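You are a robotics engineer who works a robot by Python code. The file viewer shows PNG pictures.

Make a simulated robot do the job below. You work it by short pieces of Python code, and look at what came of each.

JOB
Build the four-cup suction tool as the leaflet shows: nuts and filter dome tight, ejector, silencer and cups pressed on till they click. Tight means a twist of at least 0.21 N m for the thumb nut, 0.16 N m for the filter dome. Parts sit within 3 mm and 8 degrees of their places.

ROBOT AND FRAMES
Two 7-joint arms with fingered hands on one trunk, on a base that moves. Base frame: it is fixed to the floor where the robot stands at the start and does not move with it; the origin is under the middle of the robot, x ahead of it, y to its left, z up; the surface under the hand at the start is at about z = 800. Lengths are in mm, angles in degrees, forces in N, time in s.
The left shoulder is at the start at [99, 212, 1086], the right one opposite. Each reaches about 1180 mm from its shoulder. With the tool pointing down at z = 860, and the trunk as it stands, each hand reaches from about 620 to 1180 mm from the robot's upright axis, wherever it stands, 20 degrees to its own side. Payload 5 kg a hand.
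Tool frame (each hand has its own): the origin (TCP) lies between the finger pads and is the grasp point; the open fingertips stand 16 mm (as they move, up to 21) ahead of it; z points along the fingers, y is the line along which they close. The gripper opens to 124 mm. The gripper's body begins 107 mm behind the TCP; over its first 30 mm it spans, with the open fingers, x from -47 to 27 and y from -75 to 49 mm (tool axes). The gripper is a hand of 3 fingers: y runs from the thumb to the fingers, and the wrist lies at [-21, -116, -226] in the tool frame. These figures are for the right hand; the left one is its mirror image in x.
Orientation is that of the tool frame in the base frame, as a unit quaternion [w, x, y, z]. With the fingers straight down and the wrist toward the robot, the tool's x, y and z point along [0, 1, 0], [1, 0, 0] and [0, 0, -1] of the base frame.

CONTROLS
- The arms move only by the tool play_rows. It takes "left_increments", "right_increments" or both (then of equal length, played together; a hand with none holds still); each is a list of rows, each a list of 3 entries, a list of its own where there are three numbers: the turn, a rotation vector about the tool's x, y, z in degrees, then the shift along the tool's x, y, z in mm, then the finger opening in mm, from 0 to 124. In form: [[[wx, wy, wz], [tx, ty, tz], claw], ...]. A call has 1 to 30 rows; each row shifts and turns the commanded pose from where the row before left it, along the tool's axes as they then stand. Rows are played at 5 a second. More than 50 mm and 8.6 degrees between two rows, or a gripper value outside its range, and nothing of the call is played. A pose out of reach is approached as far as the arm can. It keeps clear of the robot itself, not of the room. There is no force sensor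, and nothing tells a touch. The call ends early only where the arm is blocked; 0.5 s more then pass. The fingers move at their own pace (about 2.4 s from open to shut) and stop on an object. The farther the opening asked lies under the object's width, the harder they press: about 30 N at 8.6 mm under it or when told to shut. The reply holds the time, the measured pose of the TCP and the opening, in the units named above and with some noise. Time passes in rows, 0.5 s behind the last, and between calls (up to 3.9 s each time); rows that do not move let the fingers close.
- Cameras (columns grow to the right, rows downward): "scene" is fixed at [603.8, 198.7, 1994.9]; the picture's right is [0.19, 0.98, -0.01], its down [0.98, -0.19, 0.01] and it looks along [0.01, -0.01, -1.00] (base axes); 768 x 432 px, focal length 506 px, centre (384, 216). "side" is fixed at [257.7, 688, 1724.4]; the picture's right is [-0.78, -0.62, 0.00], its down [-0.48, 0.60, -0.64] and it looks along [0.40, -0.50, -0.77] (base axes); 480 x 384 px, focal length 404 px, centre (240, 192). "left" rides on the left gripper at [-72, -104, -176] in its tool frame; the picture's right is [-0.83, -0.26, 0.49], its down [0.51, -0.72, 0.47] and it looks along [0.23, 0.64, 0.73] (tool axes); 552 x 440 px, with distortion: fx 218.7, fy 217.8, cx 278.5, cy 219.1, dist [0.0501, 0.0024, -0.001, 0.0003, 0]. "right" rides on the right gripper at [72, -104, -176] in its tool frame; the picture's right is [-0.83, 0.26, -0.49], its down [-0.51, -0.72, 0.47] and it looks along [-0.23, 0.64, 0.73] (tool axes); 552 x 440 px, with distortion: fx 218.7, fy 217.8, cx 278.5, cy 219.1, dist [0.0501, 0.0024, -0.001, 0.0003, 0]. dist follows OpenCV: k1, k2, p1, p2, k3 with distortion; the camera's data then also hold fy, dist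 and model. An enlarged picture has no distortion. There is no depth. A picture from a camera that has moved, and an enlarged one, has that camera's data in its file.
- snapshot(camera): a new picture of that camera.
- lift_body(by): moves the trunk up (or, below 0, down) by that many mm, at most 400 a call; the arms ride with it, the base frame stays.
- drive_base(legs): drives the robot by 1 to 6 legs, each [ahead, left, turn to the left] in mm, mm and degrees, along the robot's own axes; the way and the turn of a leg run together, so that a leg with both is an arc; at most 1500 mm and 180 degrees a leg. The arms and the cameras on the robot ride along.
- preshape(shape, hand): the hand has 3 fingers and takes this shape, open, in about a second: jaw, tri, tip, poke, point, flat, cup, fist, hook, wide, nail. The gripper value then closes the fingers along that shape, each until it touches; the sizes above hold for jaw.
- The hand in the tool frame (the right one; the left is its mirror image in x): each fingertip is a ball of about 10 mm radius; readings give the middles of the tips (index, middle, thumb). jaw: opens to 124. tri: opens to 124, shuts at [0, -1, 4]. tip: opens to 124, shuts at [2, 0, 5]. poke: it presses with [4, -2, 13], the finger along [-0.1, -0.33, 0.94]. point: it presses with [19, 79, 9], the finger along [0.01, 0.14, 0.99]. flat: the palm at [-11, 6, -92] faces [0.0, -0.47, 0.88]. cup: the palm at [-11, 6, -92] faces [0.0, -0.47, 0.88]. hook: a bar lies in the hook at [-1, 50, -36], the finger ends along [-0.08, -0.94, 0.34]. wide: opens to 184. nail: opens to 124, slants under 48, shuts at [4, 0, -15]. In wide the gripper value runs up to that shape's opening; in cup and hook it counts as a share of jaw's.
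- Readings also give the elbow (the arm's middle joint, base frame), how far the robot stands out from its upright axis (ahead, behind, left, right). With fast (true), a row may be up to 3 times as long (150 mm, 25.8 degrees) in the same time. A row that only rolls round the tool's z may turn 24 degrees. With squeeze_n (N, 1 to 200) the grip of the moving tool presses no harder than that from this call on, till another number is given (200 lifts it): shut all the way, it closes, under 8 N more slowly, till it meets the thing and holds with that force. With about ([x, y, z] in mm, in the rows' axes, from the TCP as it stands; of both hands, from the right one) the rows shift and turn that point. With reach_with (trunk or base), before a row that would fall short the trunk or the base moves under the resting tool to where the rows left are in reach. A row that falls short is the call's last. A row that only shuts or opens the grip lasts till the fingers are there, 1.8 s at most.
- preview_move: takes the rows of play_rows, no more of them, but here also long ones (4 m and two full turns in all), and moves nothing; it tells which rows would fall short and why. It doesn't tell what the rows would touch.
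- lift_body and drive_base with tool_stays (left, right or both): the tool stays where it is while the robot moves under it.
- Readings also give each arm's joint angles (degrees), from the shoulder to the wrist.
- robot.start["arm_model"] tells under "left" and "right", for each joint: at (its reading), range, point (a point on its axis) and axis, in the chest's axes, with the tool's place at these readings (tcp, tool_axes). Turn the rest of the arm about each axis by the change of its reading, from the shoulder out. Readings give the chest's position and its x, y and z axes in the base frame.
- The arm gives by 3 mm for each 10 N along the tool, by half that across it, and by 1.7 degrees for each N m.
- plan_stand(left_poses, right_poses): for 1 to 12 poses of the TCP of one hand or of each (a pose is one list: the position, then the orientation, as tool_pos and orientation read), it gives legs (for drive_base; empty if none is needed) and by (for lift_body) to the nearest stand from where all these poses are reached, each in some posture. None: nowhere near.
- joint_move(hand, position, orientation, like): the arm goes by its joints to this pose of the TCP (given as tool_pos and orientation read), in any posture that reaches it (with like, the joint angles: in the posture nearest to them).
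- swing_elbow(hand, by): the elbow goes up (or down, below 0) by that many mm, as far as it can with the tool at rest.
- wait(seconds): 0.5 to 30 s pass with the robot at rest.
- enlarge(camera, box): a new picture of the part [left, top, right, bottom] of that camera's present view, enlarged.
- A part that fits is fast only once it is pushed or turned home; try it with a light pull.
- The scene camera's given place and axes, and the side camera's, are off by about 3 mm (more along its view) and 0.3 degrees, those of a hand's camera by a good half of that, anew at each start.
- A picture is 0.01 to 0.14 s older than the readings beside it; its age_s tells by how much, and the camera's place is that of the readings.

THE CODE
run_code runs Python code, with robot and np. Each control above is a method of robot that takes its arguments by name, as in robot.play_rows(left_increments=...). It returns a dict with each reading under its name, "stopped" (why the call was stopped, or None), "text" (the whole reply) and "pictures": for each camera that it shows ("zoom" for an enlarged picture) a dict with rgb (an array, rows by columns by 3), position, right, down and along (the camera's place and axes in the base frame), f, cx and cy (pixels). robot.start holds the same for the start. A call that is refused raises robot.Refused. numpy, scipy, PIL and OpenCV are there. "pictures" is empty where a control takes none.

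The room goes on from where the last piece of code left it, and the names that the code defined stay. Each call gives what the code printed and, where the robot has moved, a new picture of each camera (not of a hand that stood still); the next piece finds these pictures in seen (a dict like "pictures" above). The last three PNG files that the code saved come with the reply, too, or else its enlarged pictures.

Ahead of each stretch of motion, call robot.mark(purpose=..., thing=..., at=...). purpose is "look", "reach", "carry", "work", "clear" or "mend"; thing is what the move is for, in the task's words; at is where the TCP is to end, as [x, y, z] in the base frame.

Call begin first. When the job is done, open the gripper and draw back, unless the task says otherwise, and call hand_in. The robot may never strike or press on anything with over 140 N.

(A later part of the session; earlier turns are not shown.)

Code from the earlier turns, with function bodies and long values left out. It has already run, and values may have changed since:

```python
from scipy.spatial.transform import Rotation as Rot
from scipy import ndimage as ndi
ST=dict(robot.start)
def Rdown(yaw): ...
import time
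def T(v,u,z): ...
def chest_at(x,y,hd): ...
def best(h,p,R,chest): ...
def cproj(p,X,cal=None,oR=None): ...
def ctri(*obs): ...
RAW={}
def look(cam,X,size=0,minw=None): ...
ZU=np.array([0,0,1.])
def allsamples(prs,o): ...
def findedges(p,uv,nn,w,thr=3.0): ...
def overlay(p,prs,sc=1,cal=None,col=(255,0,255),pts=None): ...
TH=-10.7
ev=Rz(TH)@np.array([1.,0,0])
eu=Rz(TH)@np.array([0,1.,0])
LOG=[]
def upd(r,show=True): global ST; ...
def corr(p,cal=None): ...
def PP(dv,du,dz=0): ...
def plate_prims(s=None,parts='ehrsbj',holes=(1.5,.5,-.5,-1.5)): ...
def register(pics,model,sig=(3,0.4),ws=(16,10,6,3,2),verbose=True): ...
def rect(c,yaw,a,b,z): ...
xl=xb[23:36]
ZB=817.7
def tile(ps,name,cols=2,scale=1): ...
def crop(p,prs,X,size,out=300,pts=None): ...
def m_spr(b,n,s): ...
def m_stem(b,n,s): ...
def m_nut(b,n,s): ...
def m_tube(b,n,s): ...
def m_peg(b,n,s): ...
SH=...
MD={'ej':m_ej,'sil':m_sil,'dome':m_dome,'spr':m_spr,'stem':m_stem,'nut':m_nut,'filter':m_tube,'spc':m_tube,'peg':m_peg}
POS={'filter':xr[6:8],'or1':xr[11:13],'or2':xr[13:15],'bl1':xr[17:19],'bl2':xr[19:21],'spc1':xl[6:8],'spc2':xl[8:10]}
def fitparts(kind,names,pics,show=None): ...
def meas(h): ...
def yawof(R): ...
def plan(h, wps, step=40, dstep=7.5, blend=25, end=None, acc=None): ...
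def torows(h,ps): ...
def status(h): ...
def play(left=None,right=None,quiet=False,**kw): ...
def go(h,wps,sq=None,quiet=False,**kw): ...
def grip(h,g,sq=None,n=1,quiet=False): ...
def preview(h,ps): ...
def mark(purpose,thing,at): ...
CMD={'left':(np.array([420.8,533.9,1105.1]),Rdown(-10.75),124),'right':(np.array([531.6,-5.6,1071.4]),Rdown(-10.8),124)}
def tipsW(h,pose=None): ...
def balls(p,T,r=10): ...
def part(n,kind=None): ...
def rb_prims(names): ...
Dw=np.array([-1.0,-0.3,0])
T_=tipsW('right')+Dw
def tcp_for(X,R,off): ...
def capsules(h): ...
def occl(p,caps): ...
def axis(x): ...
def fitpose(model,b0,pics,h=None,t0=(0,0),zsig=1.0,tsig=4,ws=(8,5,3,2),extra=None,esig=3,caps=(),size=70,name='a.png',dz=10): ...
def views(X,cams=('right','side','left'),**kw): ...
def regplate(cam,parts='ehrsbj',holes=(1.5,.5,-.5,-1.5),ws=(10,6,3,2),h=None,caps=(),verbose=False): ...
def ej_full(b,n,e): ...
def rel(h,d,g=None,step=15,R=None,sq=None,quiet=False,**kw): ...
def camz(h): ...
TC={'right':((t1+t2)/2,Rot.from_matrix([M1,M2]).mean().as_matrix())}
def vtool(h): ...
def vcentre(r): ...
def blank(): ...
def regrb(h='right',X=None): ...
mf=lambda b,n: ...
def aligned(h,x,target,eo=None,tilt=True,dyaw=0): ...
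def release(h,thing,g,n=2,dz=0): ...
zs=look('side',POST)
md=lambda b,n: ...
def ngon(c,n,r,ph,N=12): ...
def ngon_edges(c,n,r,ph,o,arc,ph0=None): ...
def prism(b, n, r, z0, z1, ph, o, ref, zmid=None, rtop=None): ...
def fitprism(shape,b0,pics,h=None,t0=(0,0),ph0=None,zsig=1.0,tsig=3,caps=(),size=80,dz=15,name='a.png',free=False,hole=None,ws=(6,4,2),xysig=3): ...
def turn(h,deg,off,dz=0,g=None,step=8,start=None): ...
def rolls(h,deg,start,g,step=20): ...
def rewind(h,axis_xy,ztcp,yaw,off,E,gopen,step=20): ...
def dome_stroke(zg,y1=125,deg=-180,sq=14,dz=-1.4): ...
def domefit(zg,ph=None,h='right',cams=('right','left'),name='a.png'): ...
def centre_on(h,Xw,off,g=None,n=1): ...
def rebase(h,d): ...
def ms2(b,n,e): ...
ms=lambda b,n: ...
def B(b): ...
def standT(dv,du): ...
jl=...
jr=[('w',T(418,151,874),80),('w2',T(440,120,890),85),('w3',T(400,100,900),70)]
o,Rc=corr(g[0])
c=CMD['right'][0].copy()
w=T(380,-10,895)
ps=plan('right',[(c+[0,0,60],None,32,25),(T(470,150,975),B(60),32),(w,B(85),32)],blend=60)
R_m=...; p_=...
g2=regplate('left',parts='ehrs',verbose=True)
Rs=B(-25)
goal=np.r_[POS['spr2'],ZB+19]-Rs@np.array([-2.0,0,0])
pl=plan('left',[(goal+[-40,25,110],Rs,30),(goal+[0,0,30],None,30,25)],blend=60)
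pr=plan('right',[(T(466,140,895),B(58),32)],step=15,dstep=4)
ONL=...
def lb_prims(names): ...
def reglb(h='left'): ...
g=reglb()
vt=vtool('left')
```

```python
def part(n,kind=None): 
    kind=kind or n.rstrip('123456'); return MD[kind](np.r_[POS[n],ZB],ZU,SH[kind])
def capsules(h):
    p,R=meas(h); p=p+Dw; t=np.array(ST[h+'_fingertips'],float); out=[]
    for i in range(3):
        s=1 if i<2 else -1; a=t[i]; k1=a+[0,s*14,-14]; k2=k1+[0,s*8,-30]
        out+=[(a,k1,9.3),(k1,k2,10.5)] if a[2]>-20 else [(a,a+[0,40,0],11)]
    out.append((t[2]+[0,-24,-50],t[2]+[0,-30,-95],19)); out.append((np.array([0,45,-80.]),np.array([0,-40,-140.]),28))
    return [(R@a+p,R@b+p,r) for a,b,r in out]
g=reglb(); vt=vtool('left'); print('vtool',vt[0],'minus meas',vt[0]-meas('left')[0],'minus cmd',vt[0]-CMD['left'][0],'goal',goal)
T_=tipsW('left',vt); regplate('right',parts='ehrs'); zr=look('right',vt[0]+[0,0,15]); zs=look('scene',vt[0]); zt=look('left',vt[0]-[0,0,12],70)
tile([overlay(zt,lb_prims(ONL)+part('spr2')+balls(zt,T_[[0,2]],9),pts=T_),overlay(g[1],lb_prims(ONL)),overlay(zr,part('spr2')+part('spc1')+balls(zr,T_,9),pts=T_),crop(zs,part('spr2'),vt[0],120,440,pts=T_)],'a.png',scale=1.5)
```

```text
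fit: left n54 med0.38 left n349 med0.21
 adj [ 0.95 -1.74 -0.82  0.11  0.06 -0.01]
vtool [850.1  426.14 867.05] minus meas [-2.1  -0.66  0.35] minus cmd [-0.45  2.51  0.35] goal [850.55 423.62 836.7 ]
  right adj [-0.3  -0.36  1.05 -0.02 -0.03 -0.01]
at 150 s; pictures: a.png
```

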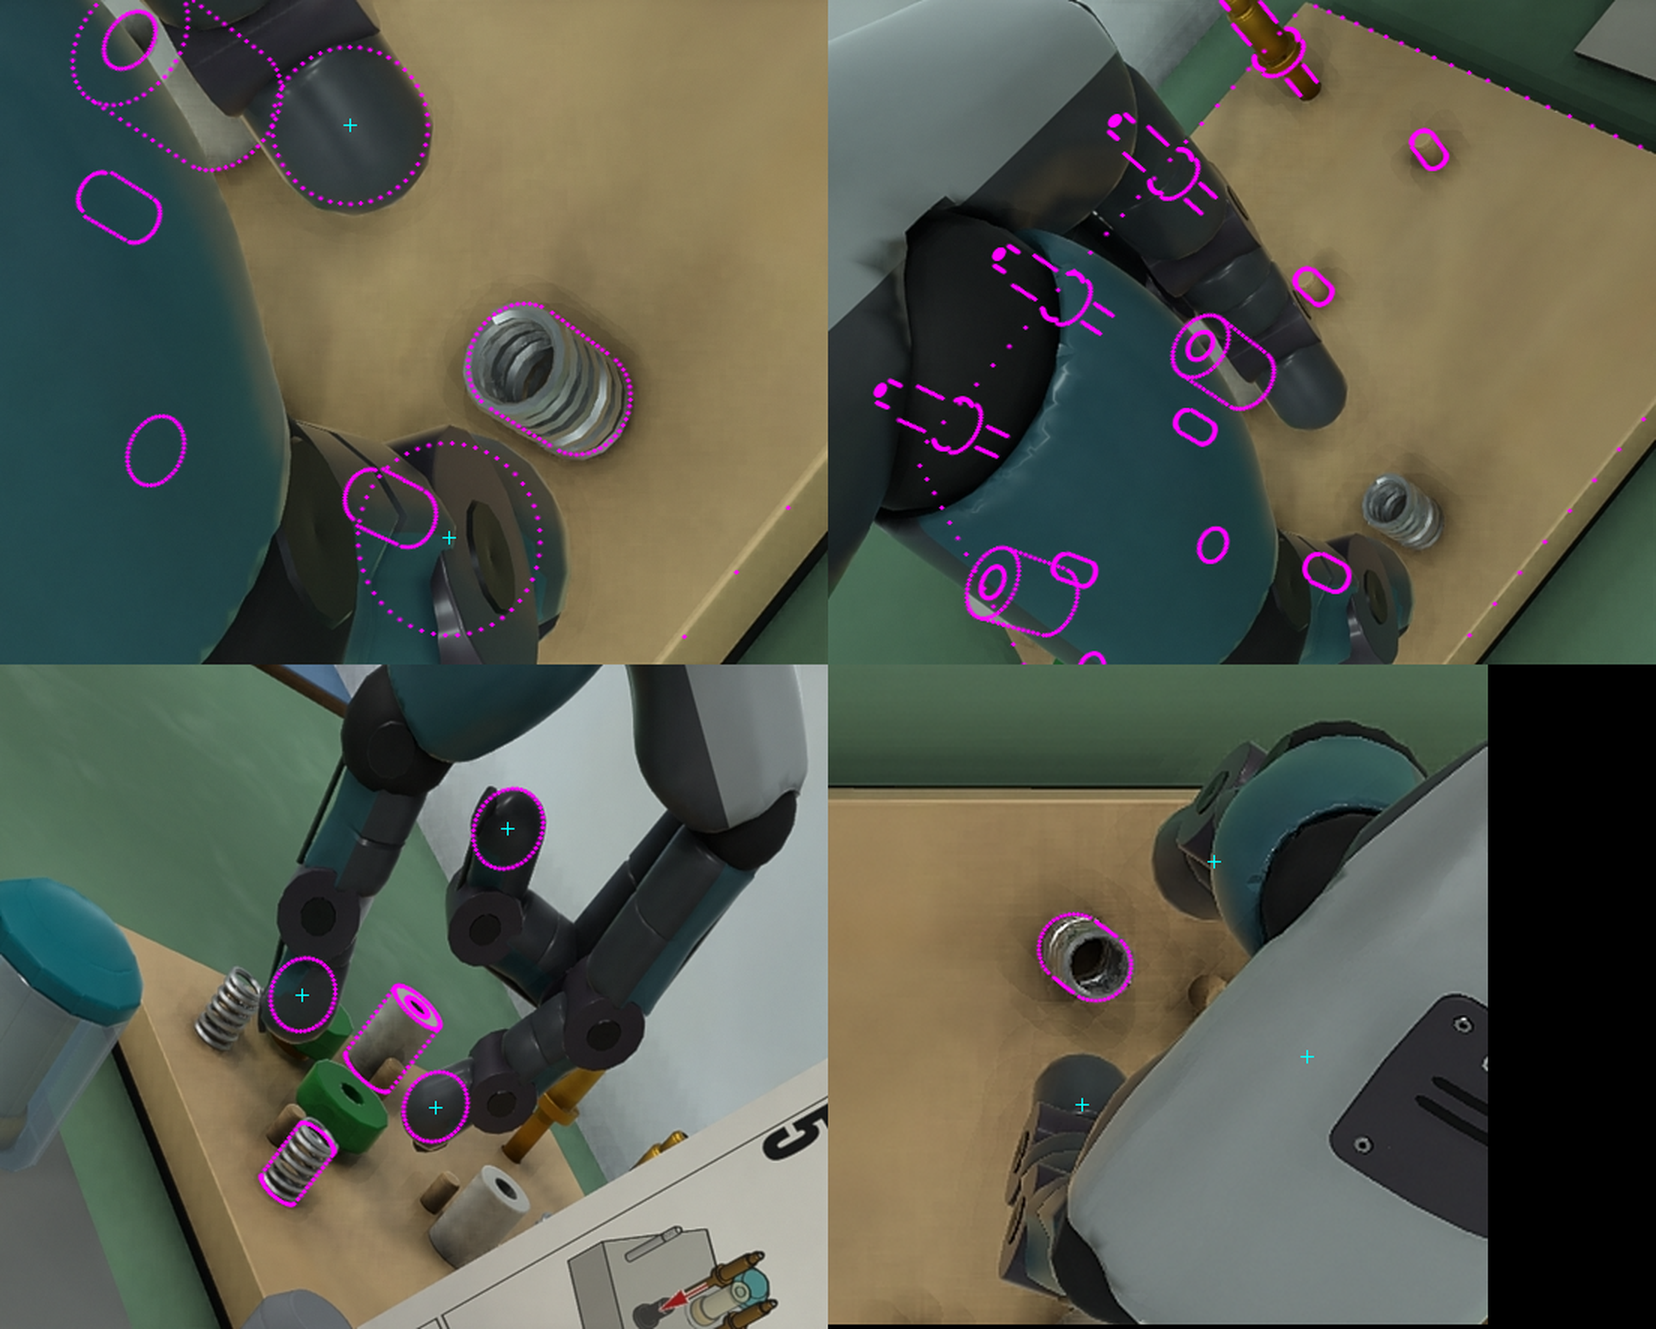

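```python
off_p=np.array([-1.5,0,18.5]); goal=np.r_[POS['spr2'],ZB]-Rs@off_p
rebase('left',vt[0]-CMD['left'][0]); c=CMD['left'][0].copy()
go('left',[(np.r_[goal[:2],c[2]-10],None,22),(goal,None,22)],step=12)
g=reglb(); vt=vtool('left'); print('vtool-goal',vt[0]-goal)
def rawview(c,X,size,out=440,prs=None,pts=None): return crop(look(c,X,size),prs,X,size,out,pts)
T_=tipsW('left',vt)[[0,2]]; X=np.r_[POS['spr2'],ZB+12]; regplate('right',parts='ehrs')
tile([rawview(c_,X,70,500,part('spr2'),T_) for c_ in('left','right','scene')],'a.png',cols=3)
```

```text
left t150.6 pos [852.8 423.4 834.4] yaw -35.6 err [ 2.54  0.18 -1.8 ] [0.   0.   0.11] w 18.5 tips [[-3.1, 20.4, 5.3], [13.3, -5.4, -56.1], [0.4, -21.0, 4.0]] q [-23, 134, 40, 93, 102, -28, 14]
  fit: left n15 med0.31 left n277 med0.16
 adj [ 0.3  -0.58 -0.95  0.09  0.03  0.01]
vtool-goal [ 0.38 -0.18  0.42]
  right adj [-1.24 -0.55  0.86  0.01 -0.03 -0.01]
at 151 s; pictures: scene, left, side, a.png
```

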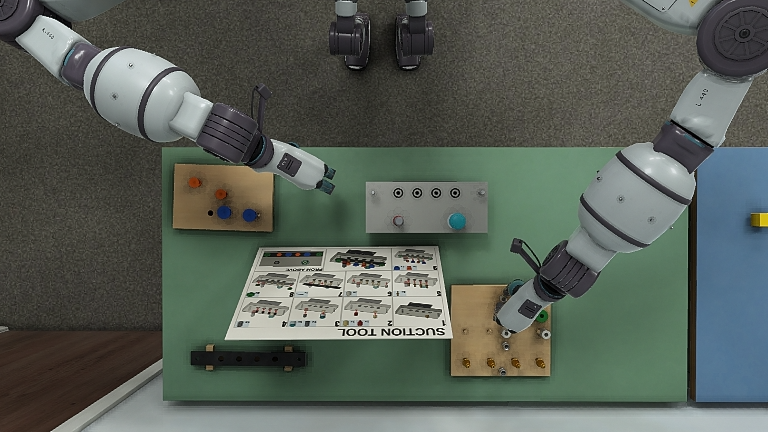

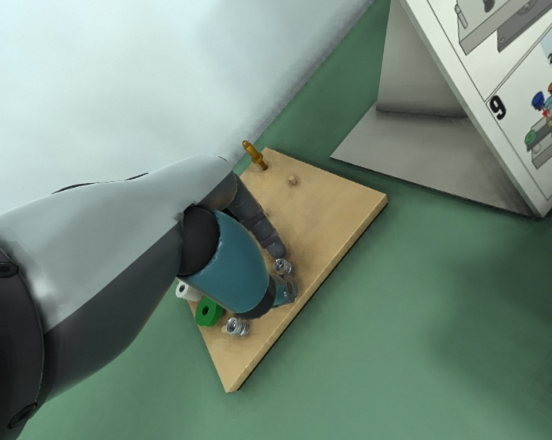

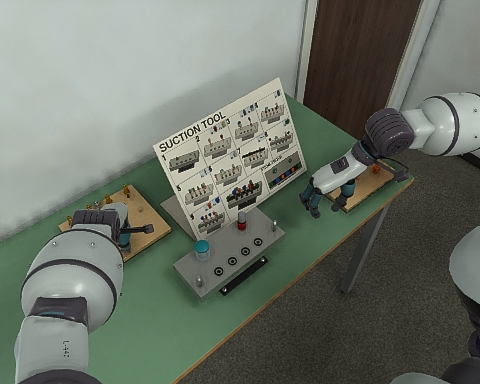

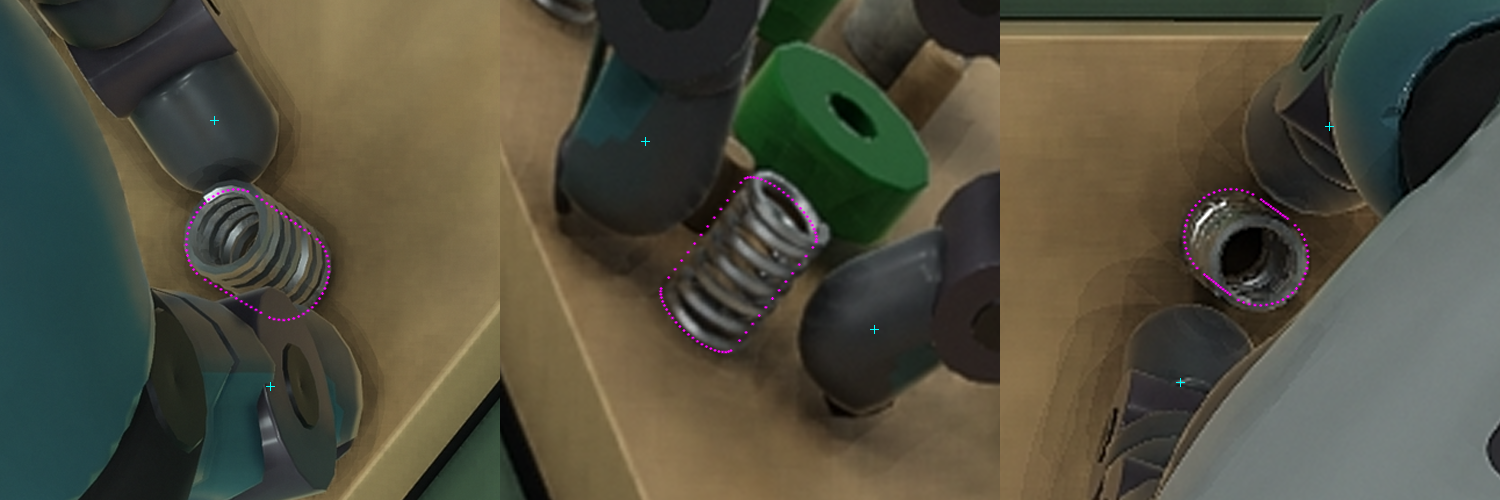

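```python
def m_spr2(b,n,e): return [('c',b+n*e[0],n,e[1],'back'),('c',b+n*e[0],n,e[2],'all'),('c',b+n*e[3],n,e[1],'front')]*2+[('s',b+n*1,b+n*(e[0]-1),e[1]-0.2)]
b0=np.r_[POS['spr2'],ZB]
x=fitpose(m_spr2,b0,[zt,zr,zs],extra=[19.3,6.9,5.1,0.6],zsig=.01,tsig=.3,size=40,name='b.png',ws=(5,3,2)); print(x[:3]-b0,x[3:]); SPR=x[5:].copy()
V=[look(c_,X,60) for c_ in('left','right','scene')]
msp=lambda b,n:m_spr2(b,n,SPR)
x=fitpose(msp,b0,V,'left',size=40,ws=(6,4,2)); print(x[:3]-b0,x[3:],'off',vt[1].T@(x[:3]-vt[0]))
```

```text
fit: left n201 med0.67 right n214 med0.66 scene n216 med0.48
[-0.26  0.32  0.  ] [-0.02  0.07 19.06  6.92  5.07  1.42]
  fit: left n168 med0.66 right n208 med1.09 scene n188 med0.91
[-0.94  0.5   0.54] [3.44 2.44] off [-1.77 -1.54 18.37]
at 151 s; pictures: b.png, a.png
```

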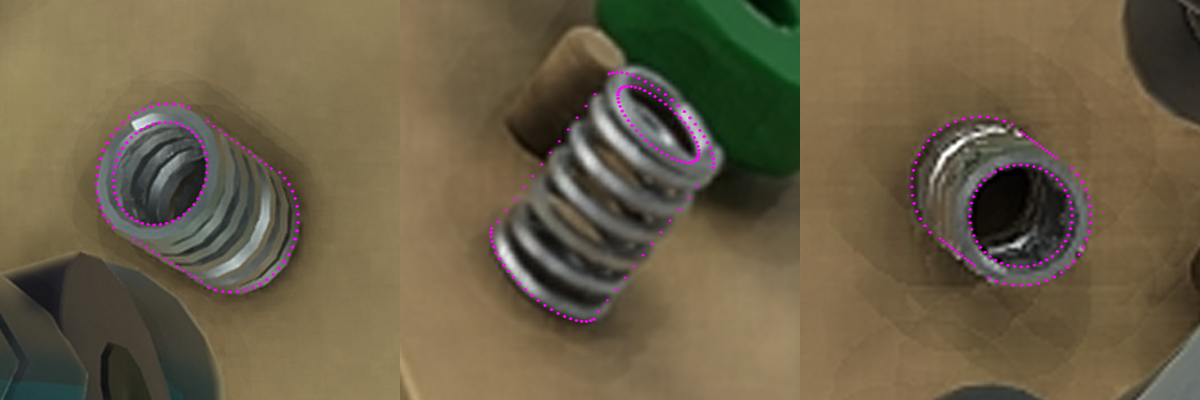

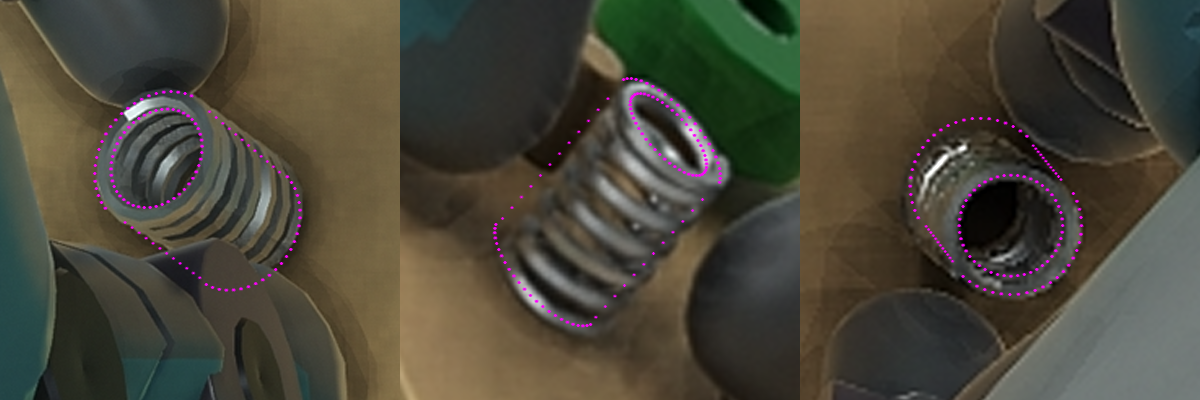

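```python
rel('left',Rs@np.array([0,0.6,0.3]),step=3,g=0,sq=5,quiet=True)
grip('left',0,sq=5)
g=reglb(); vt=vtool('left'); regplate('right',parts='ehrs')
V=[look(c_,X,60) for c_ in('left','right','scene')]
def score(prs,p,s2=0.6):
    oR=corr(p); X,Tn=allsamples(prs,oR[0]); uv=cproj(p,X); t=cproj(p,X+0.05*Tn)-uv; t/=np.linalg.norm(t,axis=1)[:,None]+1e-12
    e,ok=findedges(p,uv,np.stack([t[:,1],-t[:,0]],1),2.5); m=p['mask'](e,X) if 'mask' in p else np.ones(len(X),bool)
    return np.where(ok,np.exp(-np.sum((e-uv)**2,1)/(2*s2)),0)[m]
def gradimg(p):
    if '_g' not in p:
        im=ndi.gaussian_filter(np.sqrt(np.asarray(p['rgb'],np.float32)),(1.2,1.2,0)); gx=ndi.sobel(im,1)/8; gy=ndi.sobel(im,0)/8
        p['_g']=np.stack([(gx*gx).sum(2),(gx*gy).sum(2),(gy*gy).sum(2)])
    return p['_g']
def gscore(prs,p,m=None):
    oR=corr(p); X,Tn=allsamples(prs,oR[0]); uv=cproj(p,X,oR=oR); t=cproj(p,X+0.05*Tn,oR=oR)-uv; t/=np.linalg.norm(t,axis=1)[:,None]+1e-12
    G=gradimg(p); a,b,c=[ndi.map_coordinates(G[i],[uv[:,1]-.5,uv[:,0]-.5],order=1,mode='constant') for i in range(3)]
    nx,ny=t[:,1],-t[:,0]; gn=a*nx*nx+2*b*nx*ny+c*ny*ny; v=np.maximum(2*gn-(a+c),0)**0.25
    return v[m].sum() if m is not None else v.sum()
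from scipy.optimize import minimize
def search(model,b0,pics,h=None,t0=(0,0),sxy=1.2,sz=0.7,st=4,N=500,L=10,size=45,name='a.png',dz=10,caps=()):
    cs=(capsules(h) if h else [])+list(caps); rng=np.random.default_rng(0)
    def pose(y):
        n=axis(np.r_[0,0,0,y[3:5]]); return y[:3]-n*L,n
    y0=np.r_[np.asarray(b0)+axis(np.r_[0,0,0,t0])*L,t0]; sg=np.array([sxy,sxy,sz,st,st])
    ms=[occl(p,cs)(None,allsamples(model(*pose(y0)),corr(p)[0])[0]) if cs else None for p in pics]
    f=lambda y:-sum(gscore(model(*pose(y)),p,m) for p,m in zip(pics,ms))+0.5*np.sum(((y-y0)/sg)**2)
    Y=y0+rng.normal(size=(N,5))*sg; Y[0]=y0; v=np.array([f(y) for y in Y]); res=[]
    for i in np.argsort(v)[:5]:
        r=minimize(f,Y[i],method='Nelder-Mead',options=dict(initial_simplex=Y[i]+np.r_[np.zeros((1,5)),np.diag([.4,.4,.4,1.5,1.5])],maxfev=220,xatol=.02,fatol=.02)); res.append((r.fun,r.x))
    res.sort(key=lambda a:a[0]); print('  scores',[round(-a[0],1) for a in res]); y=res[0][1]; b,n=pose(y)
    if name: tile([crop(p,model(b,n),b+dz*ZU,size,400) for p in pics],name,cols=len(pics))
    return np.r_[b,y[3:5]]
def m_spr3(b,n): return [('c',b+n*19.2,n,7.0,(80,280)),('c',b+n*19.2,n,5.1,'all'),('c',b+n*19.2,n,6.9,'front'),('c',b+n*0.9,n,7.0,'front'),('c',b+n*0.9,n,7.0,'front'),('s',b+n*1,b+n*18,6.7)]
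t=time.time(); x=search(m_spr3,vt[0]+vt[1]@off_p,V,'left'); print(time.time()-t,x[:3]-b0,x[3:],'off',vt[1].T@(x[:3]-vt[0]))
```

```text
left t152.3 pos [853.  423.3 834.6] yaw -35.6 err [ 2.25  0.43 -1.3 ] [-0.1  -0.05  0.11] w 5.1 tips [[-2.2, 14.2, 6.1], [12.9, -3.6, -65.9], [-0.5, -14.4, 3.1]] q [-23, 134, 40, 93, 102, -28, 14]
  fit: left n11 med0.15 left n273 med0.15
 adj [ 0.43 -0.5  -0.7   0.07  0.05  0.03]
  right adj [-1.28 -0.59  0.92  0.   -0.03 -0.01]
  scores [np.float64(607.3), np.float64(603.2), np.float64(603.1), np.float64(602.8), np.float64(591.8)]
2.077284336090088 [ 1.93 -1.07  1.6 ] [ 2.66 -1.9 ] off [-1.37  1.51 17.31]
at 152 s; pictures: scene, left, side, a.png
```

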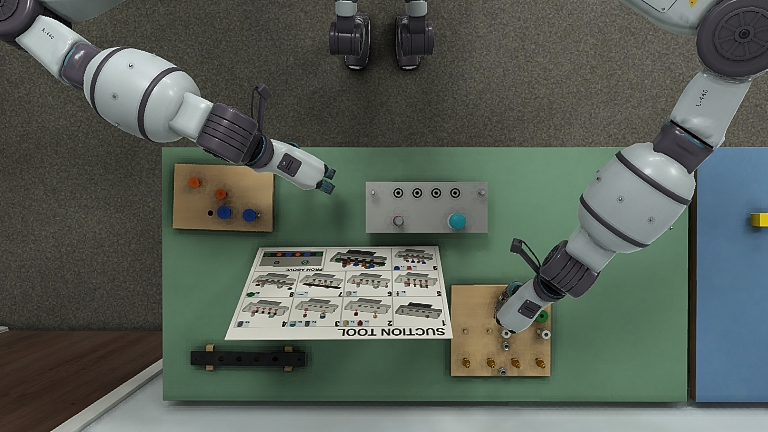

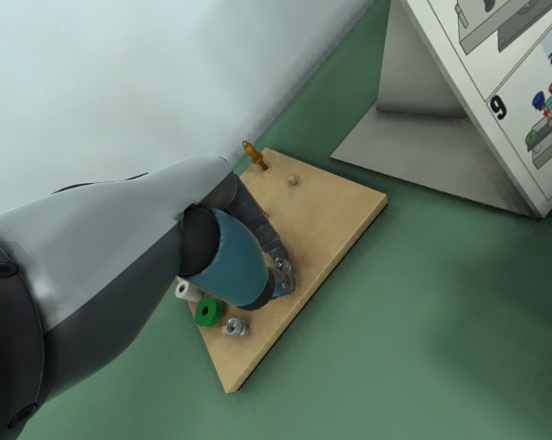

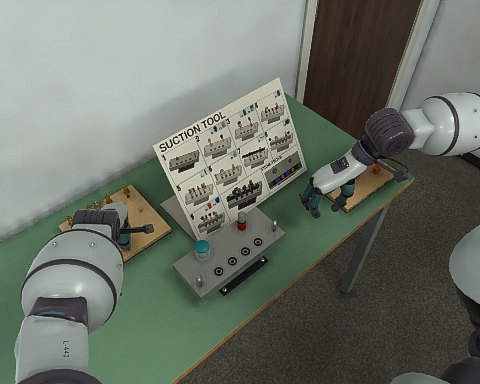

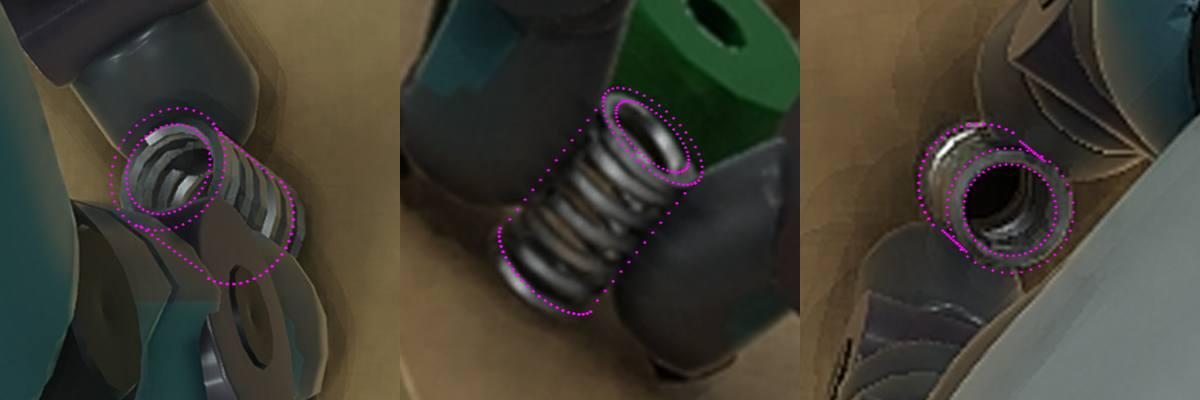

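```python
x=search(m_spr3,b0+[1,-.6,0],V,'left',sz=0.02,st=0.1,name='b.png'); INH=vt[1].T@(x[:3]-vt[0]); print(x[:3]-b0,x[3:],'off',INH); pick_pic=crop(V[0],m_spr3(x[:3],ZU),x[:3]+10*ZU,45,400)
ONL.remove('spr2')
HOLES=[PP(0,u) for u in (63,21,-21,-63)]
R_=B(-45); tp=HOLES[0]+[0,0,10]-R_@INH
mark('carry','spring',tp-[0,0,10])
c=CMD['left'][0].copy()
ps=plan('left',[(c+[0,0,15],None,None,10),(c+[-15,5,125],None,None),(np.r_[tp[:2],965],R_,None),(tp,None,None,18)],blend=45); preview('left',ps); play(left=ps)
regplate('left',parts='ehrs',h='left'); regplate('right',parts='ehrs',h='left'); vt=vtool('left'); b=vt[0]+vt[1]@INH; print('b-hole',b-HOLES[0],'vt-cmd',vt[0]-CMD['left'][0])
V=[look(c_,b+[0,0,5],60) for c_ in('left','right','scene')]
tile([pick_pic]+[crop(p,m_spr3(b,ZU),b+10*ZU,45,400) for p in V],'a.png',cols=4)
```

```text
scores [np.float64(551.1), np.float64(551.1), np.float64(550.8), np.float64(550.6), np.float64(550.4)]
[ 1.72 -1.61  0.04] [-0.06 -0.03] off [-1.94  1.64 18.87]
every row is in reach
left fingertips at the last pose, as now bent (base frame): [[600.0, 341.0, 892.0], [601.0, 365.0, 964.0], [585.0, 366.0, 894.0]]
left t155.9 pos [593.8 355.5 896.6] yaw -55.4 err [ 2.43  0.65 -2.27] [-0.22 -0.07  0.25] w 4.9 tips [[-2.2, 14.2, 6.1], [13.0, -3.1, -68.9], [-0.5, -14.4, 3.1]] q [-6, 123, 38, 129, 90, -33, 22]
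  left adj [ 0.68 -0.5   0.62 -0.02 -0.01 -0.02]
  right adj [-1.15 -0.62  0.85 -0.01 -0.04 -0.  ]
b-hole [ 1.81 -0.22  9.11] vt-cmd [ 1.77 -0.17 -0.89]
at 156 s; pictures: scene, left, side, b.png, a.png
```

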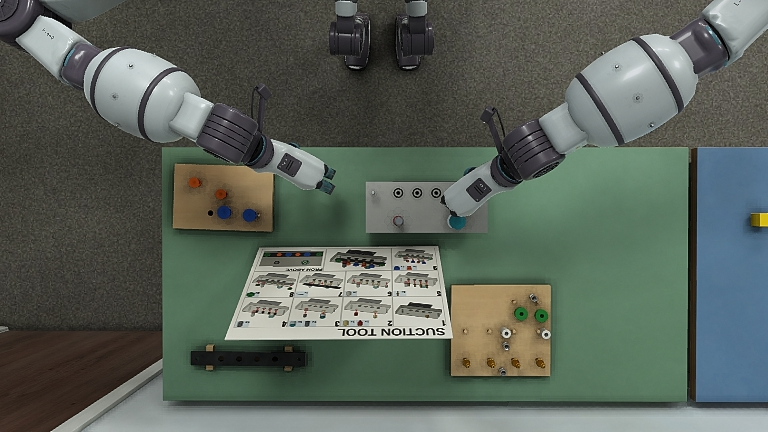

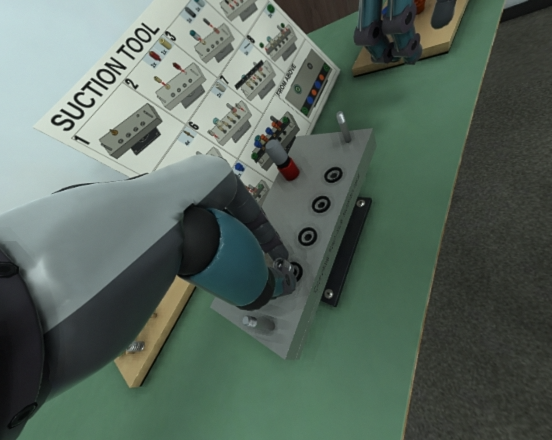

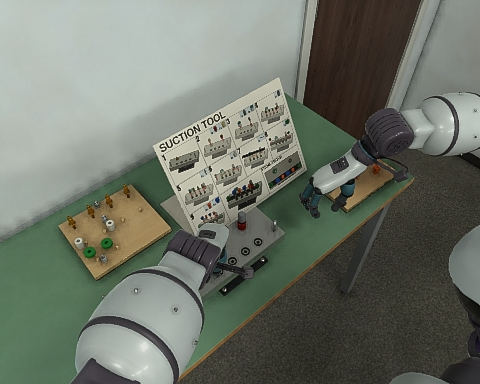

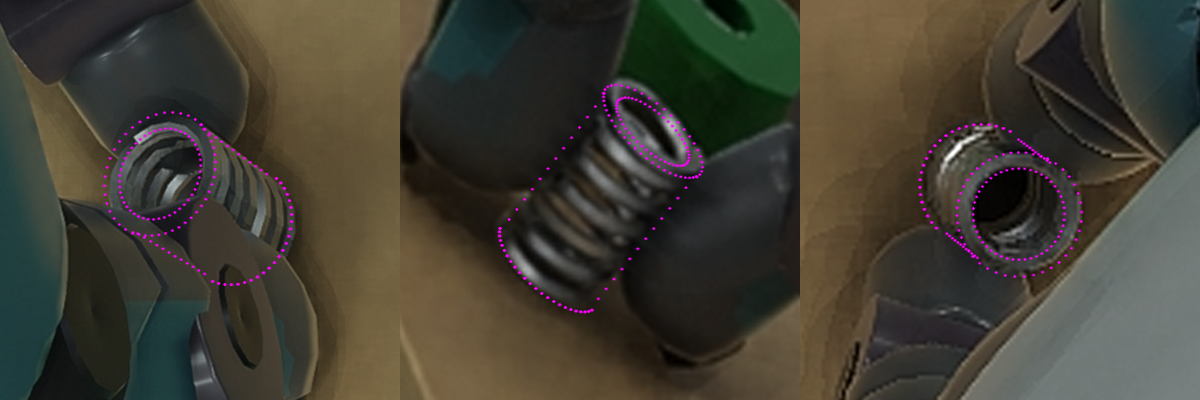

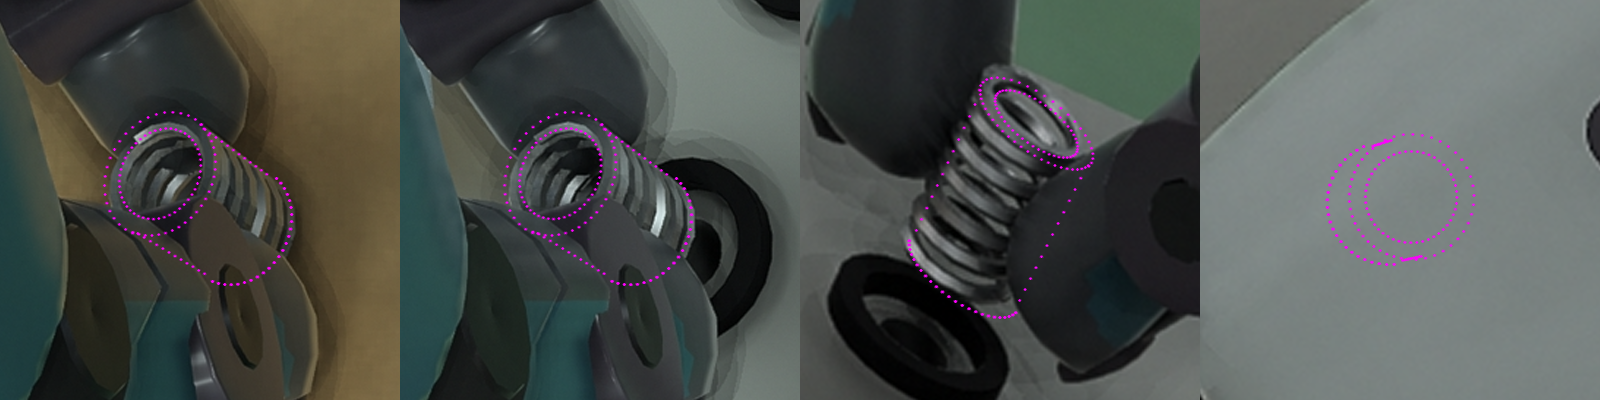

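```python
CR={}
def bigcrop(key,p,X,size=36,out=720,prs=None,grid=True):
    im=crop(p,prs,X,size,out); oR=corr(p); uv=cproj(p,X); d=(np.asarray(X)-oR[0])@oR[1][2]; w=size*p['f']/d
    CR[key]=(p,uv-w/2,w/out); return im
def cuv(key,uv): p,o,s=CR[key]; return p,o+np.array(uv,float)*s
tile([bigcrop(i,V[i],b+10*ZU) for i in range(2)],'a.png')
```

```text
at 156 s; pictures: a.png
```

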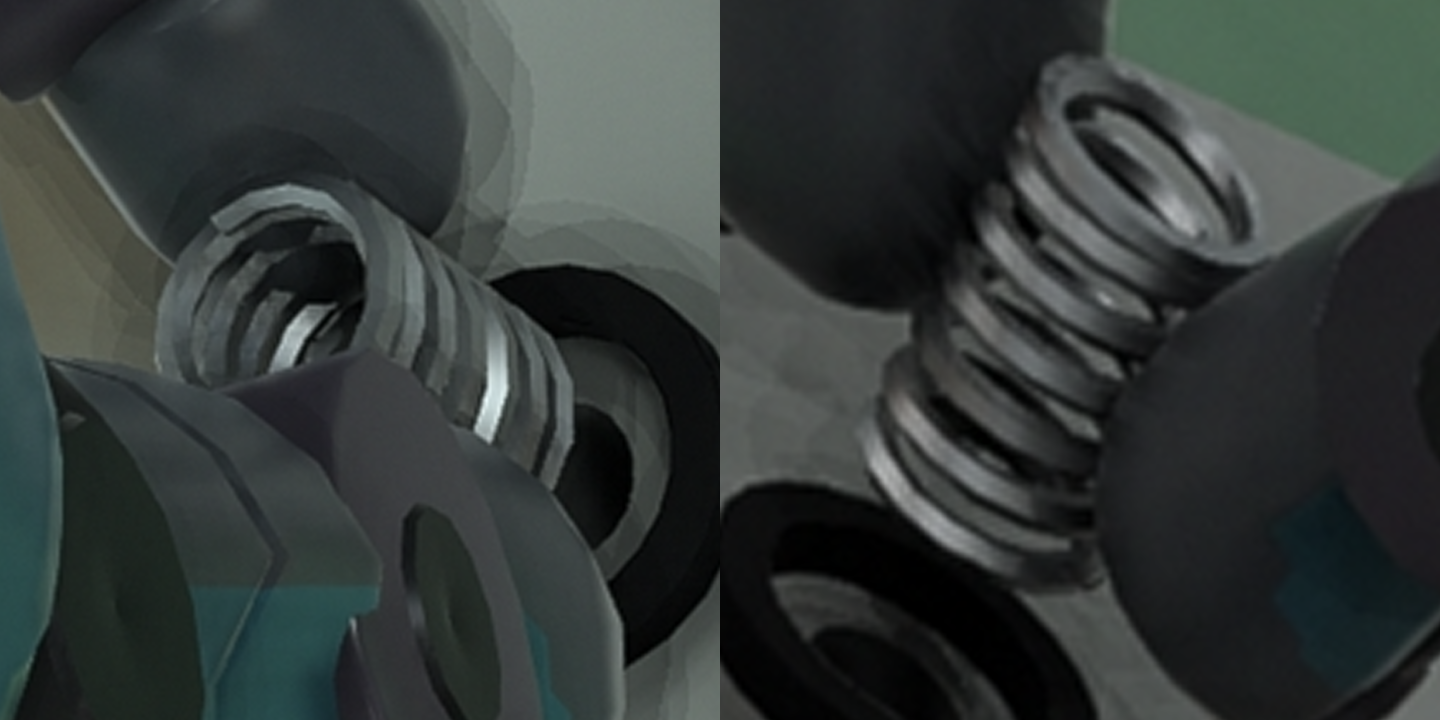

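```python
top,e1=ctri(cuv(0,(280,305)),cuv(1,(432,163))); bot,e2=ctri(cuv(0,(463,425)),cuv(1,(265,505)))
print(top-HOLES[0],e1,bot-HOLES[0],e2,np.linalg.norm(top-bot))
n=(top-bot)/np.linalg.norm(top-bot); print(np.degrees([-n[1],n[0]]))
def xfrom(top,bot,h0=0.9):
    n=(top-bot)/np.linalg.norm(top-bot); return np.r_[bot-n*h0,np.degrees([-n[1],n[0]])]
x=xfrom(top,bot)
def m_spr3(b,n): return [('c',b+n*19.2,n,6.75,'all'),('c',b+n*19.2,n,5.1,'all'),('c',b+n*0.6,n,6.75,'front'),('c',b+n*0.6,n,6.75,'front'),('s',b+n*1,b+n*18,6.7)]
tile([bigcrop(i,V[i],b+10*ZU,prs=m_spr3(x[:3],axis(x)),out=500) for i in range(2)],'a.png')
```

```text
[ 0.77  0.13 29.1 ] [0.11 0.11] [ 0.54  0.13 10.42] [0.19 0.19] 18.685361855953428
[0.   0.72]
at 156 s; pictures: a.png
```

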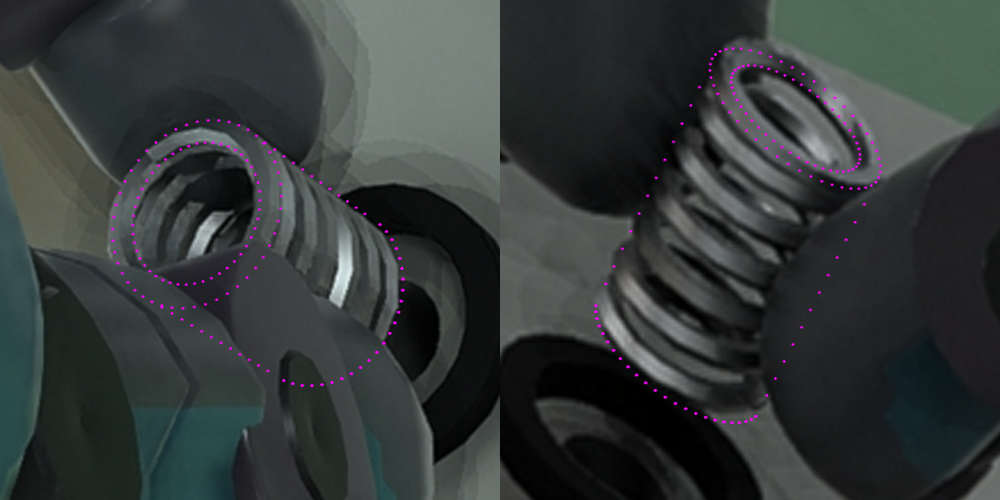

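```python
print('in hand',vt[1].T@(x[:3]-vt[0]))
def set_down(h,x,target,thing,gopen,tilt=False,step=5,over=0.0):
    p1,R1=aligned(h,x,np.r_[target[:2],x[2]],tilt=tilt); dz=x[2]-target[2]+over
    go(h,[(p1-[0,0,min(3,dz/3)],R1,None,step),(p1-[0,0,dz],None,None,step)],blend=1,quiet=True)
    release(h,thing,gopen)
def hover_lb(name,thing,Rs,off,gopen,up=30,via=None):
    goal=np.r_[POS[name],ZB]-Rs@off; c=CMD['left'][0].copy(); mark('reach',thing,goal)
    wps=[(np.r_[c[:2],max(c[2]+40,955)],None,None,22)]+(via or [])+[(np.r_[goal[:2],950]+[-15,5,0],Rs,gopen),(goal+[0,0,up],None,gopen,22)]
    ps=plan('left',wps,blend=45); t=robot.preview_move(left_increments=torows('left',ps[:30]))['text']
    if not t.startswith('every row'): print(t); raise RuntimeError('reach')
    play(left=ps); g=reglb(); vt=vtool('left'); print('vt-cmd',vt[0]-CMD['left'][0],'rot',np.degrees(Rot.from_matrix(vt[1]@CMD['left'][1].T).as_rotvec())); rebase('left',vt[0]-CMD['left'][0]); return goal,g,vt
set_down('left',x,HOLES[0],'spring',26,over=-0.1)
Rs=B(-14); off_p=np.array([-1.5,0.4,18.7])
goal,g,vt=hover_lb('spr1','spring',Rs,off_p,24)
spr=lambda n:m_spr3(np.r_[POS[n],ZB],ZU)
regplate('right',parts='ehrs')
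tile([rawview('left',np.r_[POS['spr1'],ZB+12],60,450,spr('spr1')+lb_prims(ONL)),rawview('scene',np.r_[POS['spr1'],ZB+12],60,450,spr('spr1'))]+[rawview(c_,HOLES[0]+[0,0,10],45,450,m_spr3(HOLES[0],ZU)) for c_ in('right','scene')],'a.png',cols=4)
```

```text
in hand [-2.79  0.62 18.47]
left t161.7 pos [863.2 491.8 864.8] yaw -24.7 err [ 2.11  0.04 -1.6 ] [-0.16  0.03 -0.05] w 23.1 tips [[-1.7, 21.9, 4.6], [13.2, -3.8, -56.9], [0.0, -22.9, 3.5]] q [-18, 130, 37, 93, 98, -31, 24]
  fit: left n227 med0.42 left n1091 med0.19
 adj [-0.15 -1.72  0.57  0.07  0.05  0.02]
vt-cmd [ 1.59 -0.64 -0.23] rot [-0.   -0.26  0.05]
  right adj [-1.14 -0.52  0.95  0.   -0.03 -0.01]
at 162 s; pictures: scene, left, side, a.png
```

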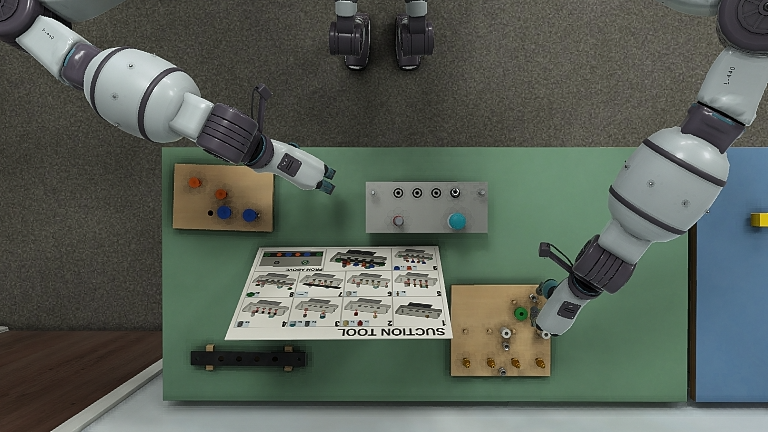

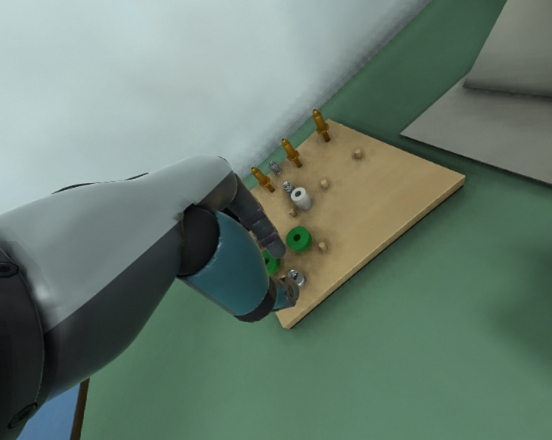

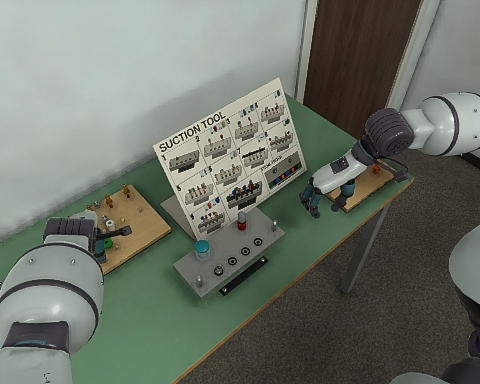

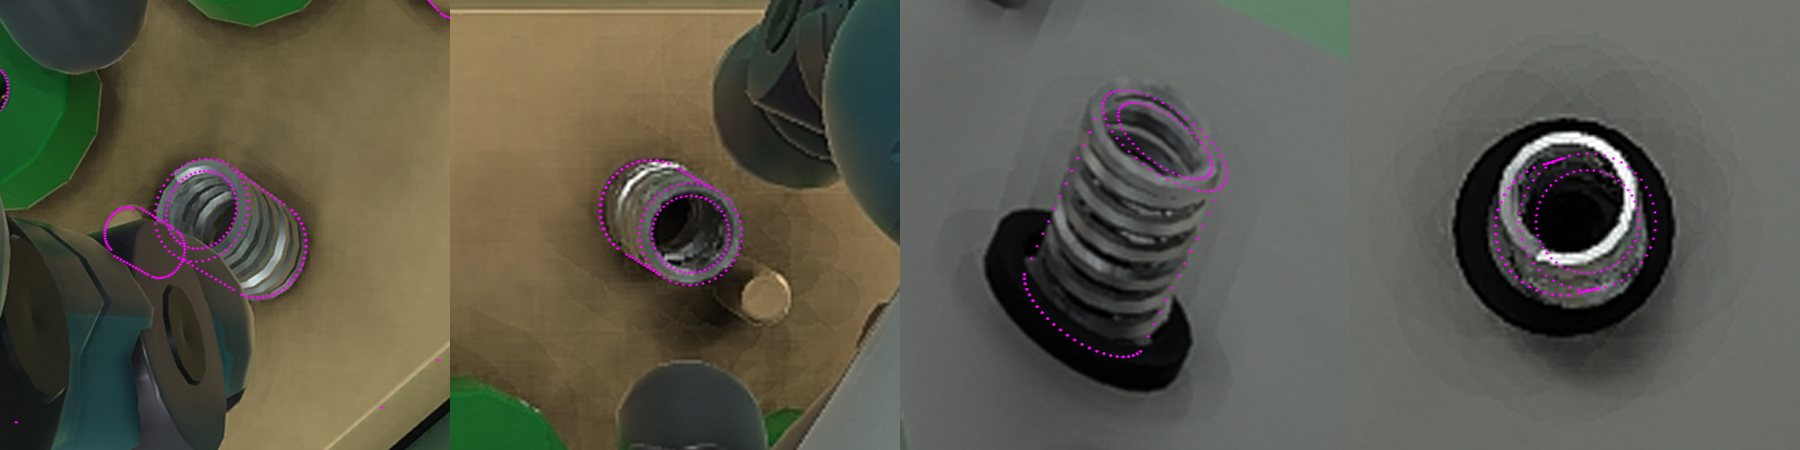

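```python
RAW.clear(); regplate('right',parts='ehrs')
X=HOLES[0]+[0,0,10]
V=[look(c_,X,40) for c_ in('right','scene','side')]
tile([bigcrop(i,V[i],X,out=600,prs=plate_prims(parts='r',holes=(1.5,))) for i in range(3)],'a.png',cols=3)
for l in LOG[-5:]: print(l['time'],l['left_tool_pos'],l['left_width'],l['left_fingertips'])
```

```text
right adj [-1.1  -0.52  0.93  0.   -0.03 -0.02]
152.3 [853.0, 423.3, 834.6] 5.1 [[-2.2, 14.2, 6.1], [12.9, -3.6, -65.9], [-0.5, -14.4, 3.1]]
155.9 [593.8, 355.5, 896.6] 4.9 [[-2.2, 14.2, 6.1], [13.0, -3.1, -68.9], [-0.5, -14.4, 3.1]]
156.6 [594.7, 355.7, 890.0] 4.9 [[-2.7, 15.2, 6.9], [13.0, -3.1, -68.9], [-0.5, -14.4, 3.1]]
158.2 [594.0, 355.6, 888.5] 28.2 [[-1.7, 21.9, 4.6], [13.2, -5.0, -58.3], [0.4, -24.2, 2.4]]
161.7 [863.2, 491.8, 864.8] 23.1 [[-1.7, 21.9, 4.6], [13.2, -3.8, -56.9], [0.0, -22.9, 3.5]]
at 162 s; pictures: a.png
```

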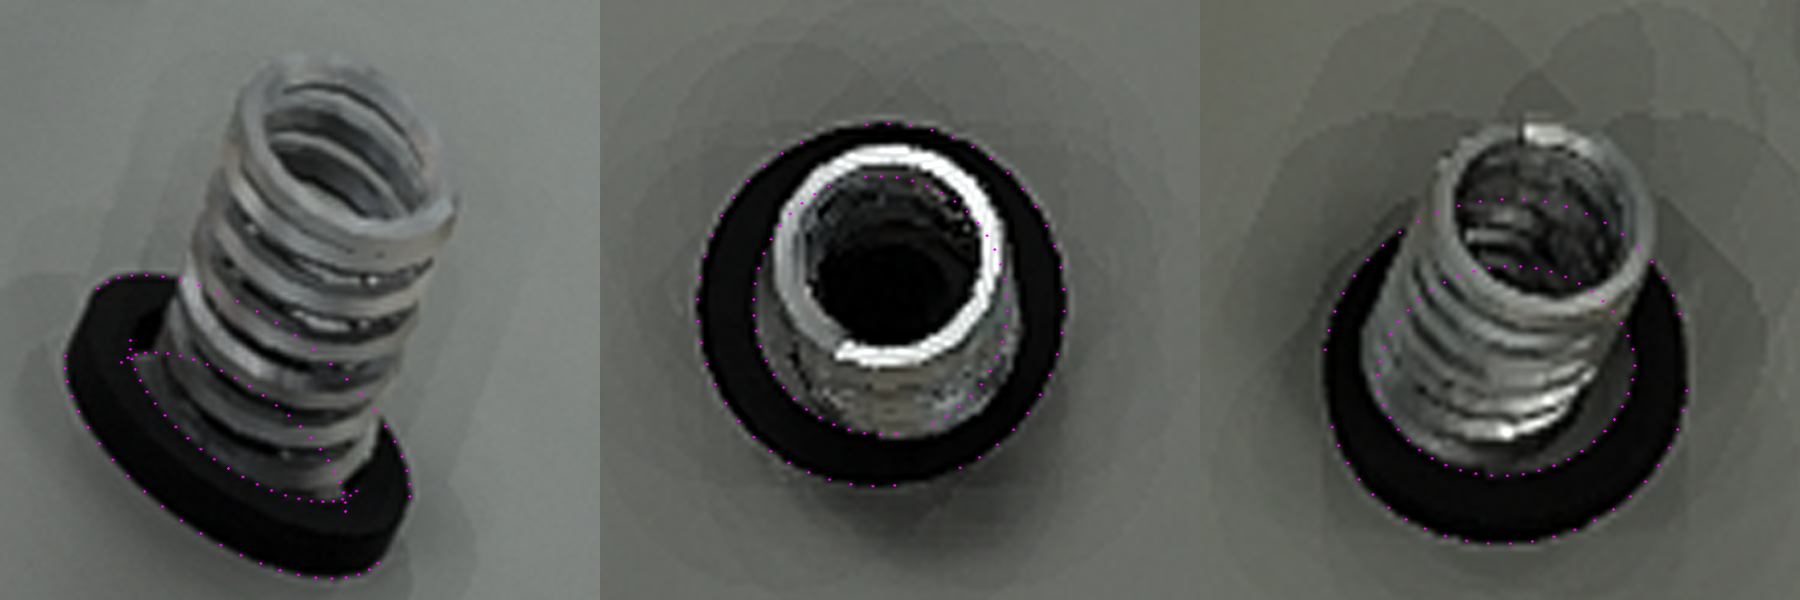

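```python
off_p=np.array([-2.0,0.4,18.7]); goal=np.r_[POS['spr1'],ZB]-Rs@off_p
c=CMD['left'][0].copy()
go('left',[(np.r_[goal[:2],c[2]-8],None,None),(goal,None,None)],step=10)
g=reglb(); vt=vtool('left'); print('vtool-goal',vt[0]-goal)
X=np.r_[POS['spr1'],ZB+12]; regplate('right',parts='ehrs',holes=(.5,-.5,-1.5)); T_=tipsW('left',vt)[[0,2]]
tile([rawview(c_,X,60,500,spr('spr1'),T_) for c_ in('left','right','scene')],'a.png',cols=3)
```

```text
left t162.9 pos [861.6 493.2 834.4] yaw -24.7 err [ 0.3   0.99 -2.  ] [-0.19 -0.12 -0.05] w 23.3 tips [[-2.3, 21.2, 4.8], [13.2, -3.8, -56.9], [0.0, -22.9, 3.5]] q [-20, 130, 36, 93, 95, -29, 26]
  fit: left n149 med0.66 left n1046 med0.15
 adj [ 1.05 -0.77  0.45  0.02  0.06  0.01]
vtool-goal [-0.71  0.25 -0.19]
  right adj [-1.2  -0.6   0.91  0.01 -0.04 -0.  ]
at 163 s; pictures: scene, left, side, a.png
```

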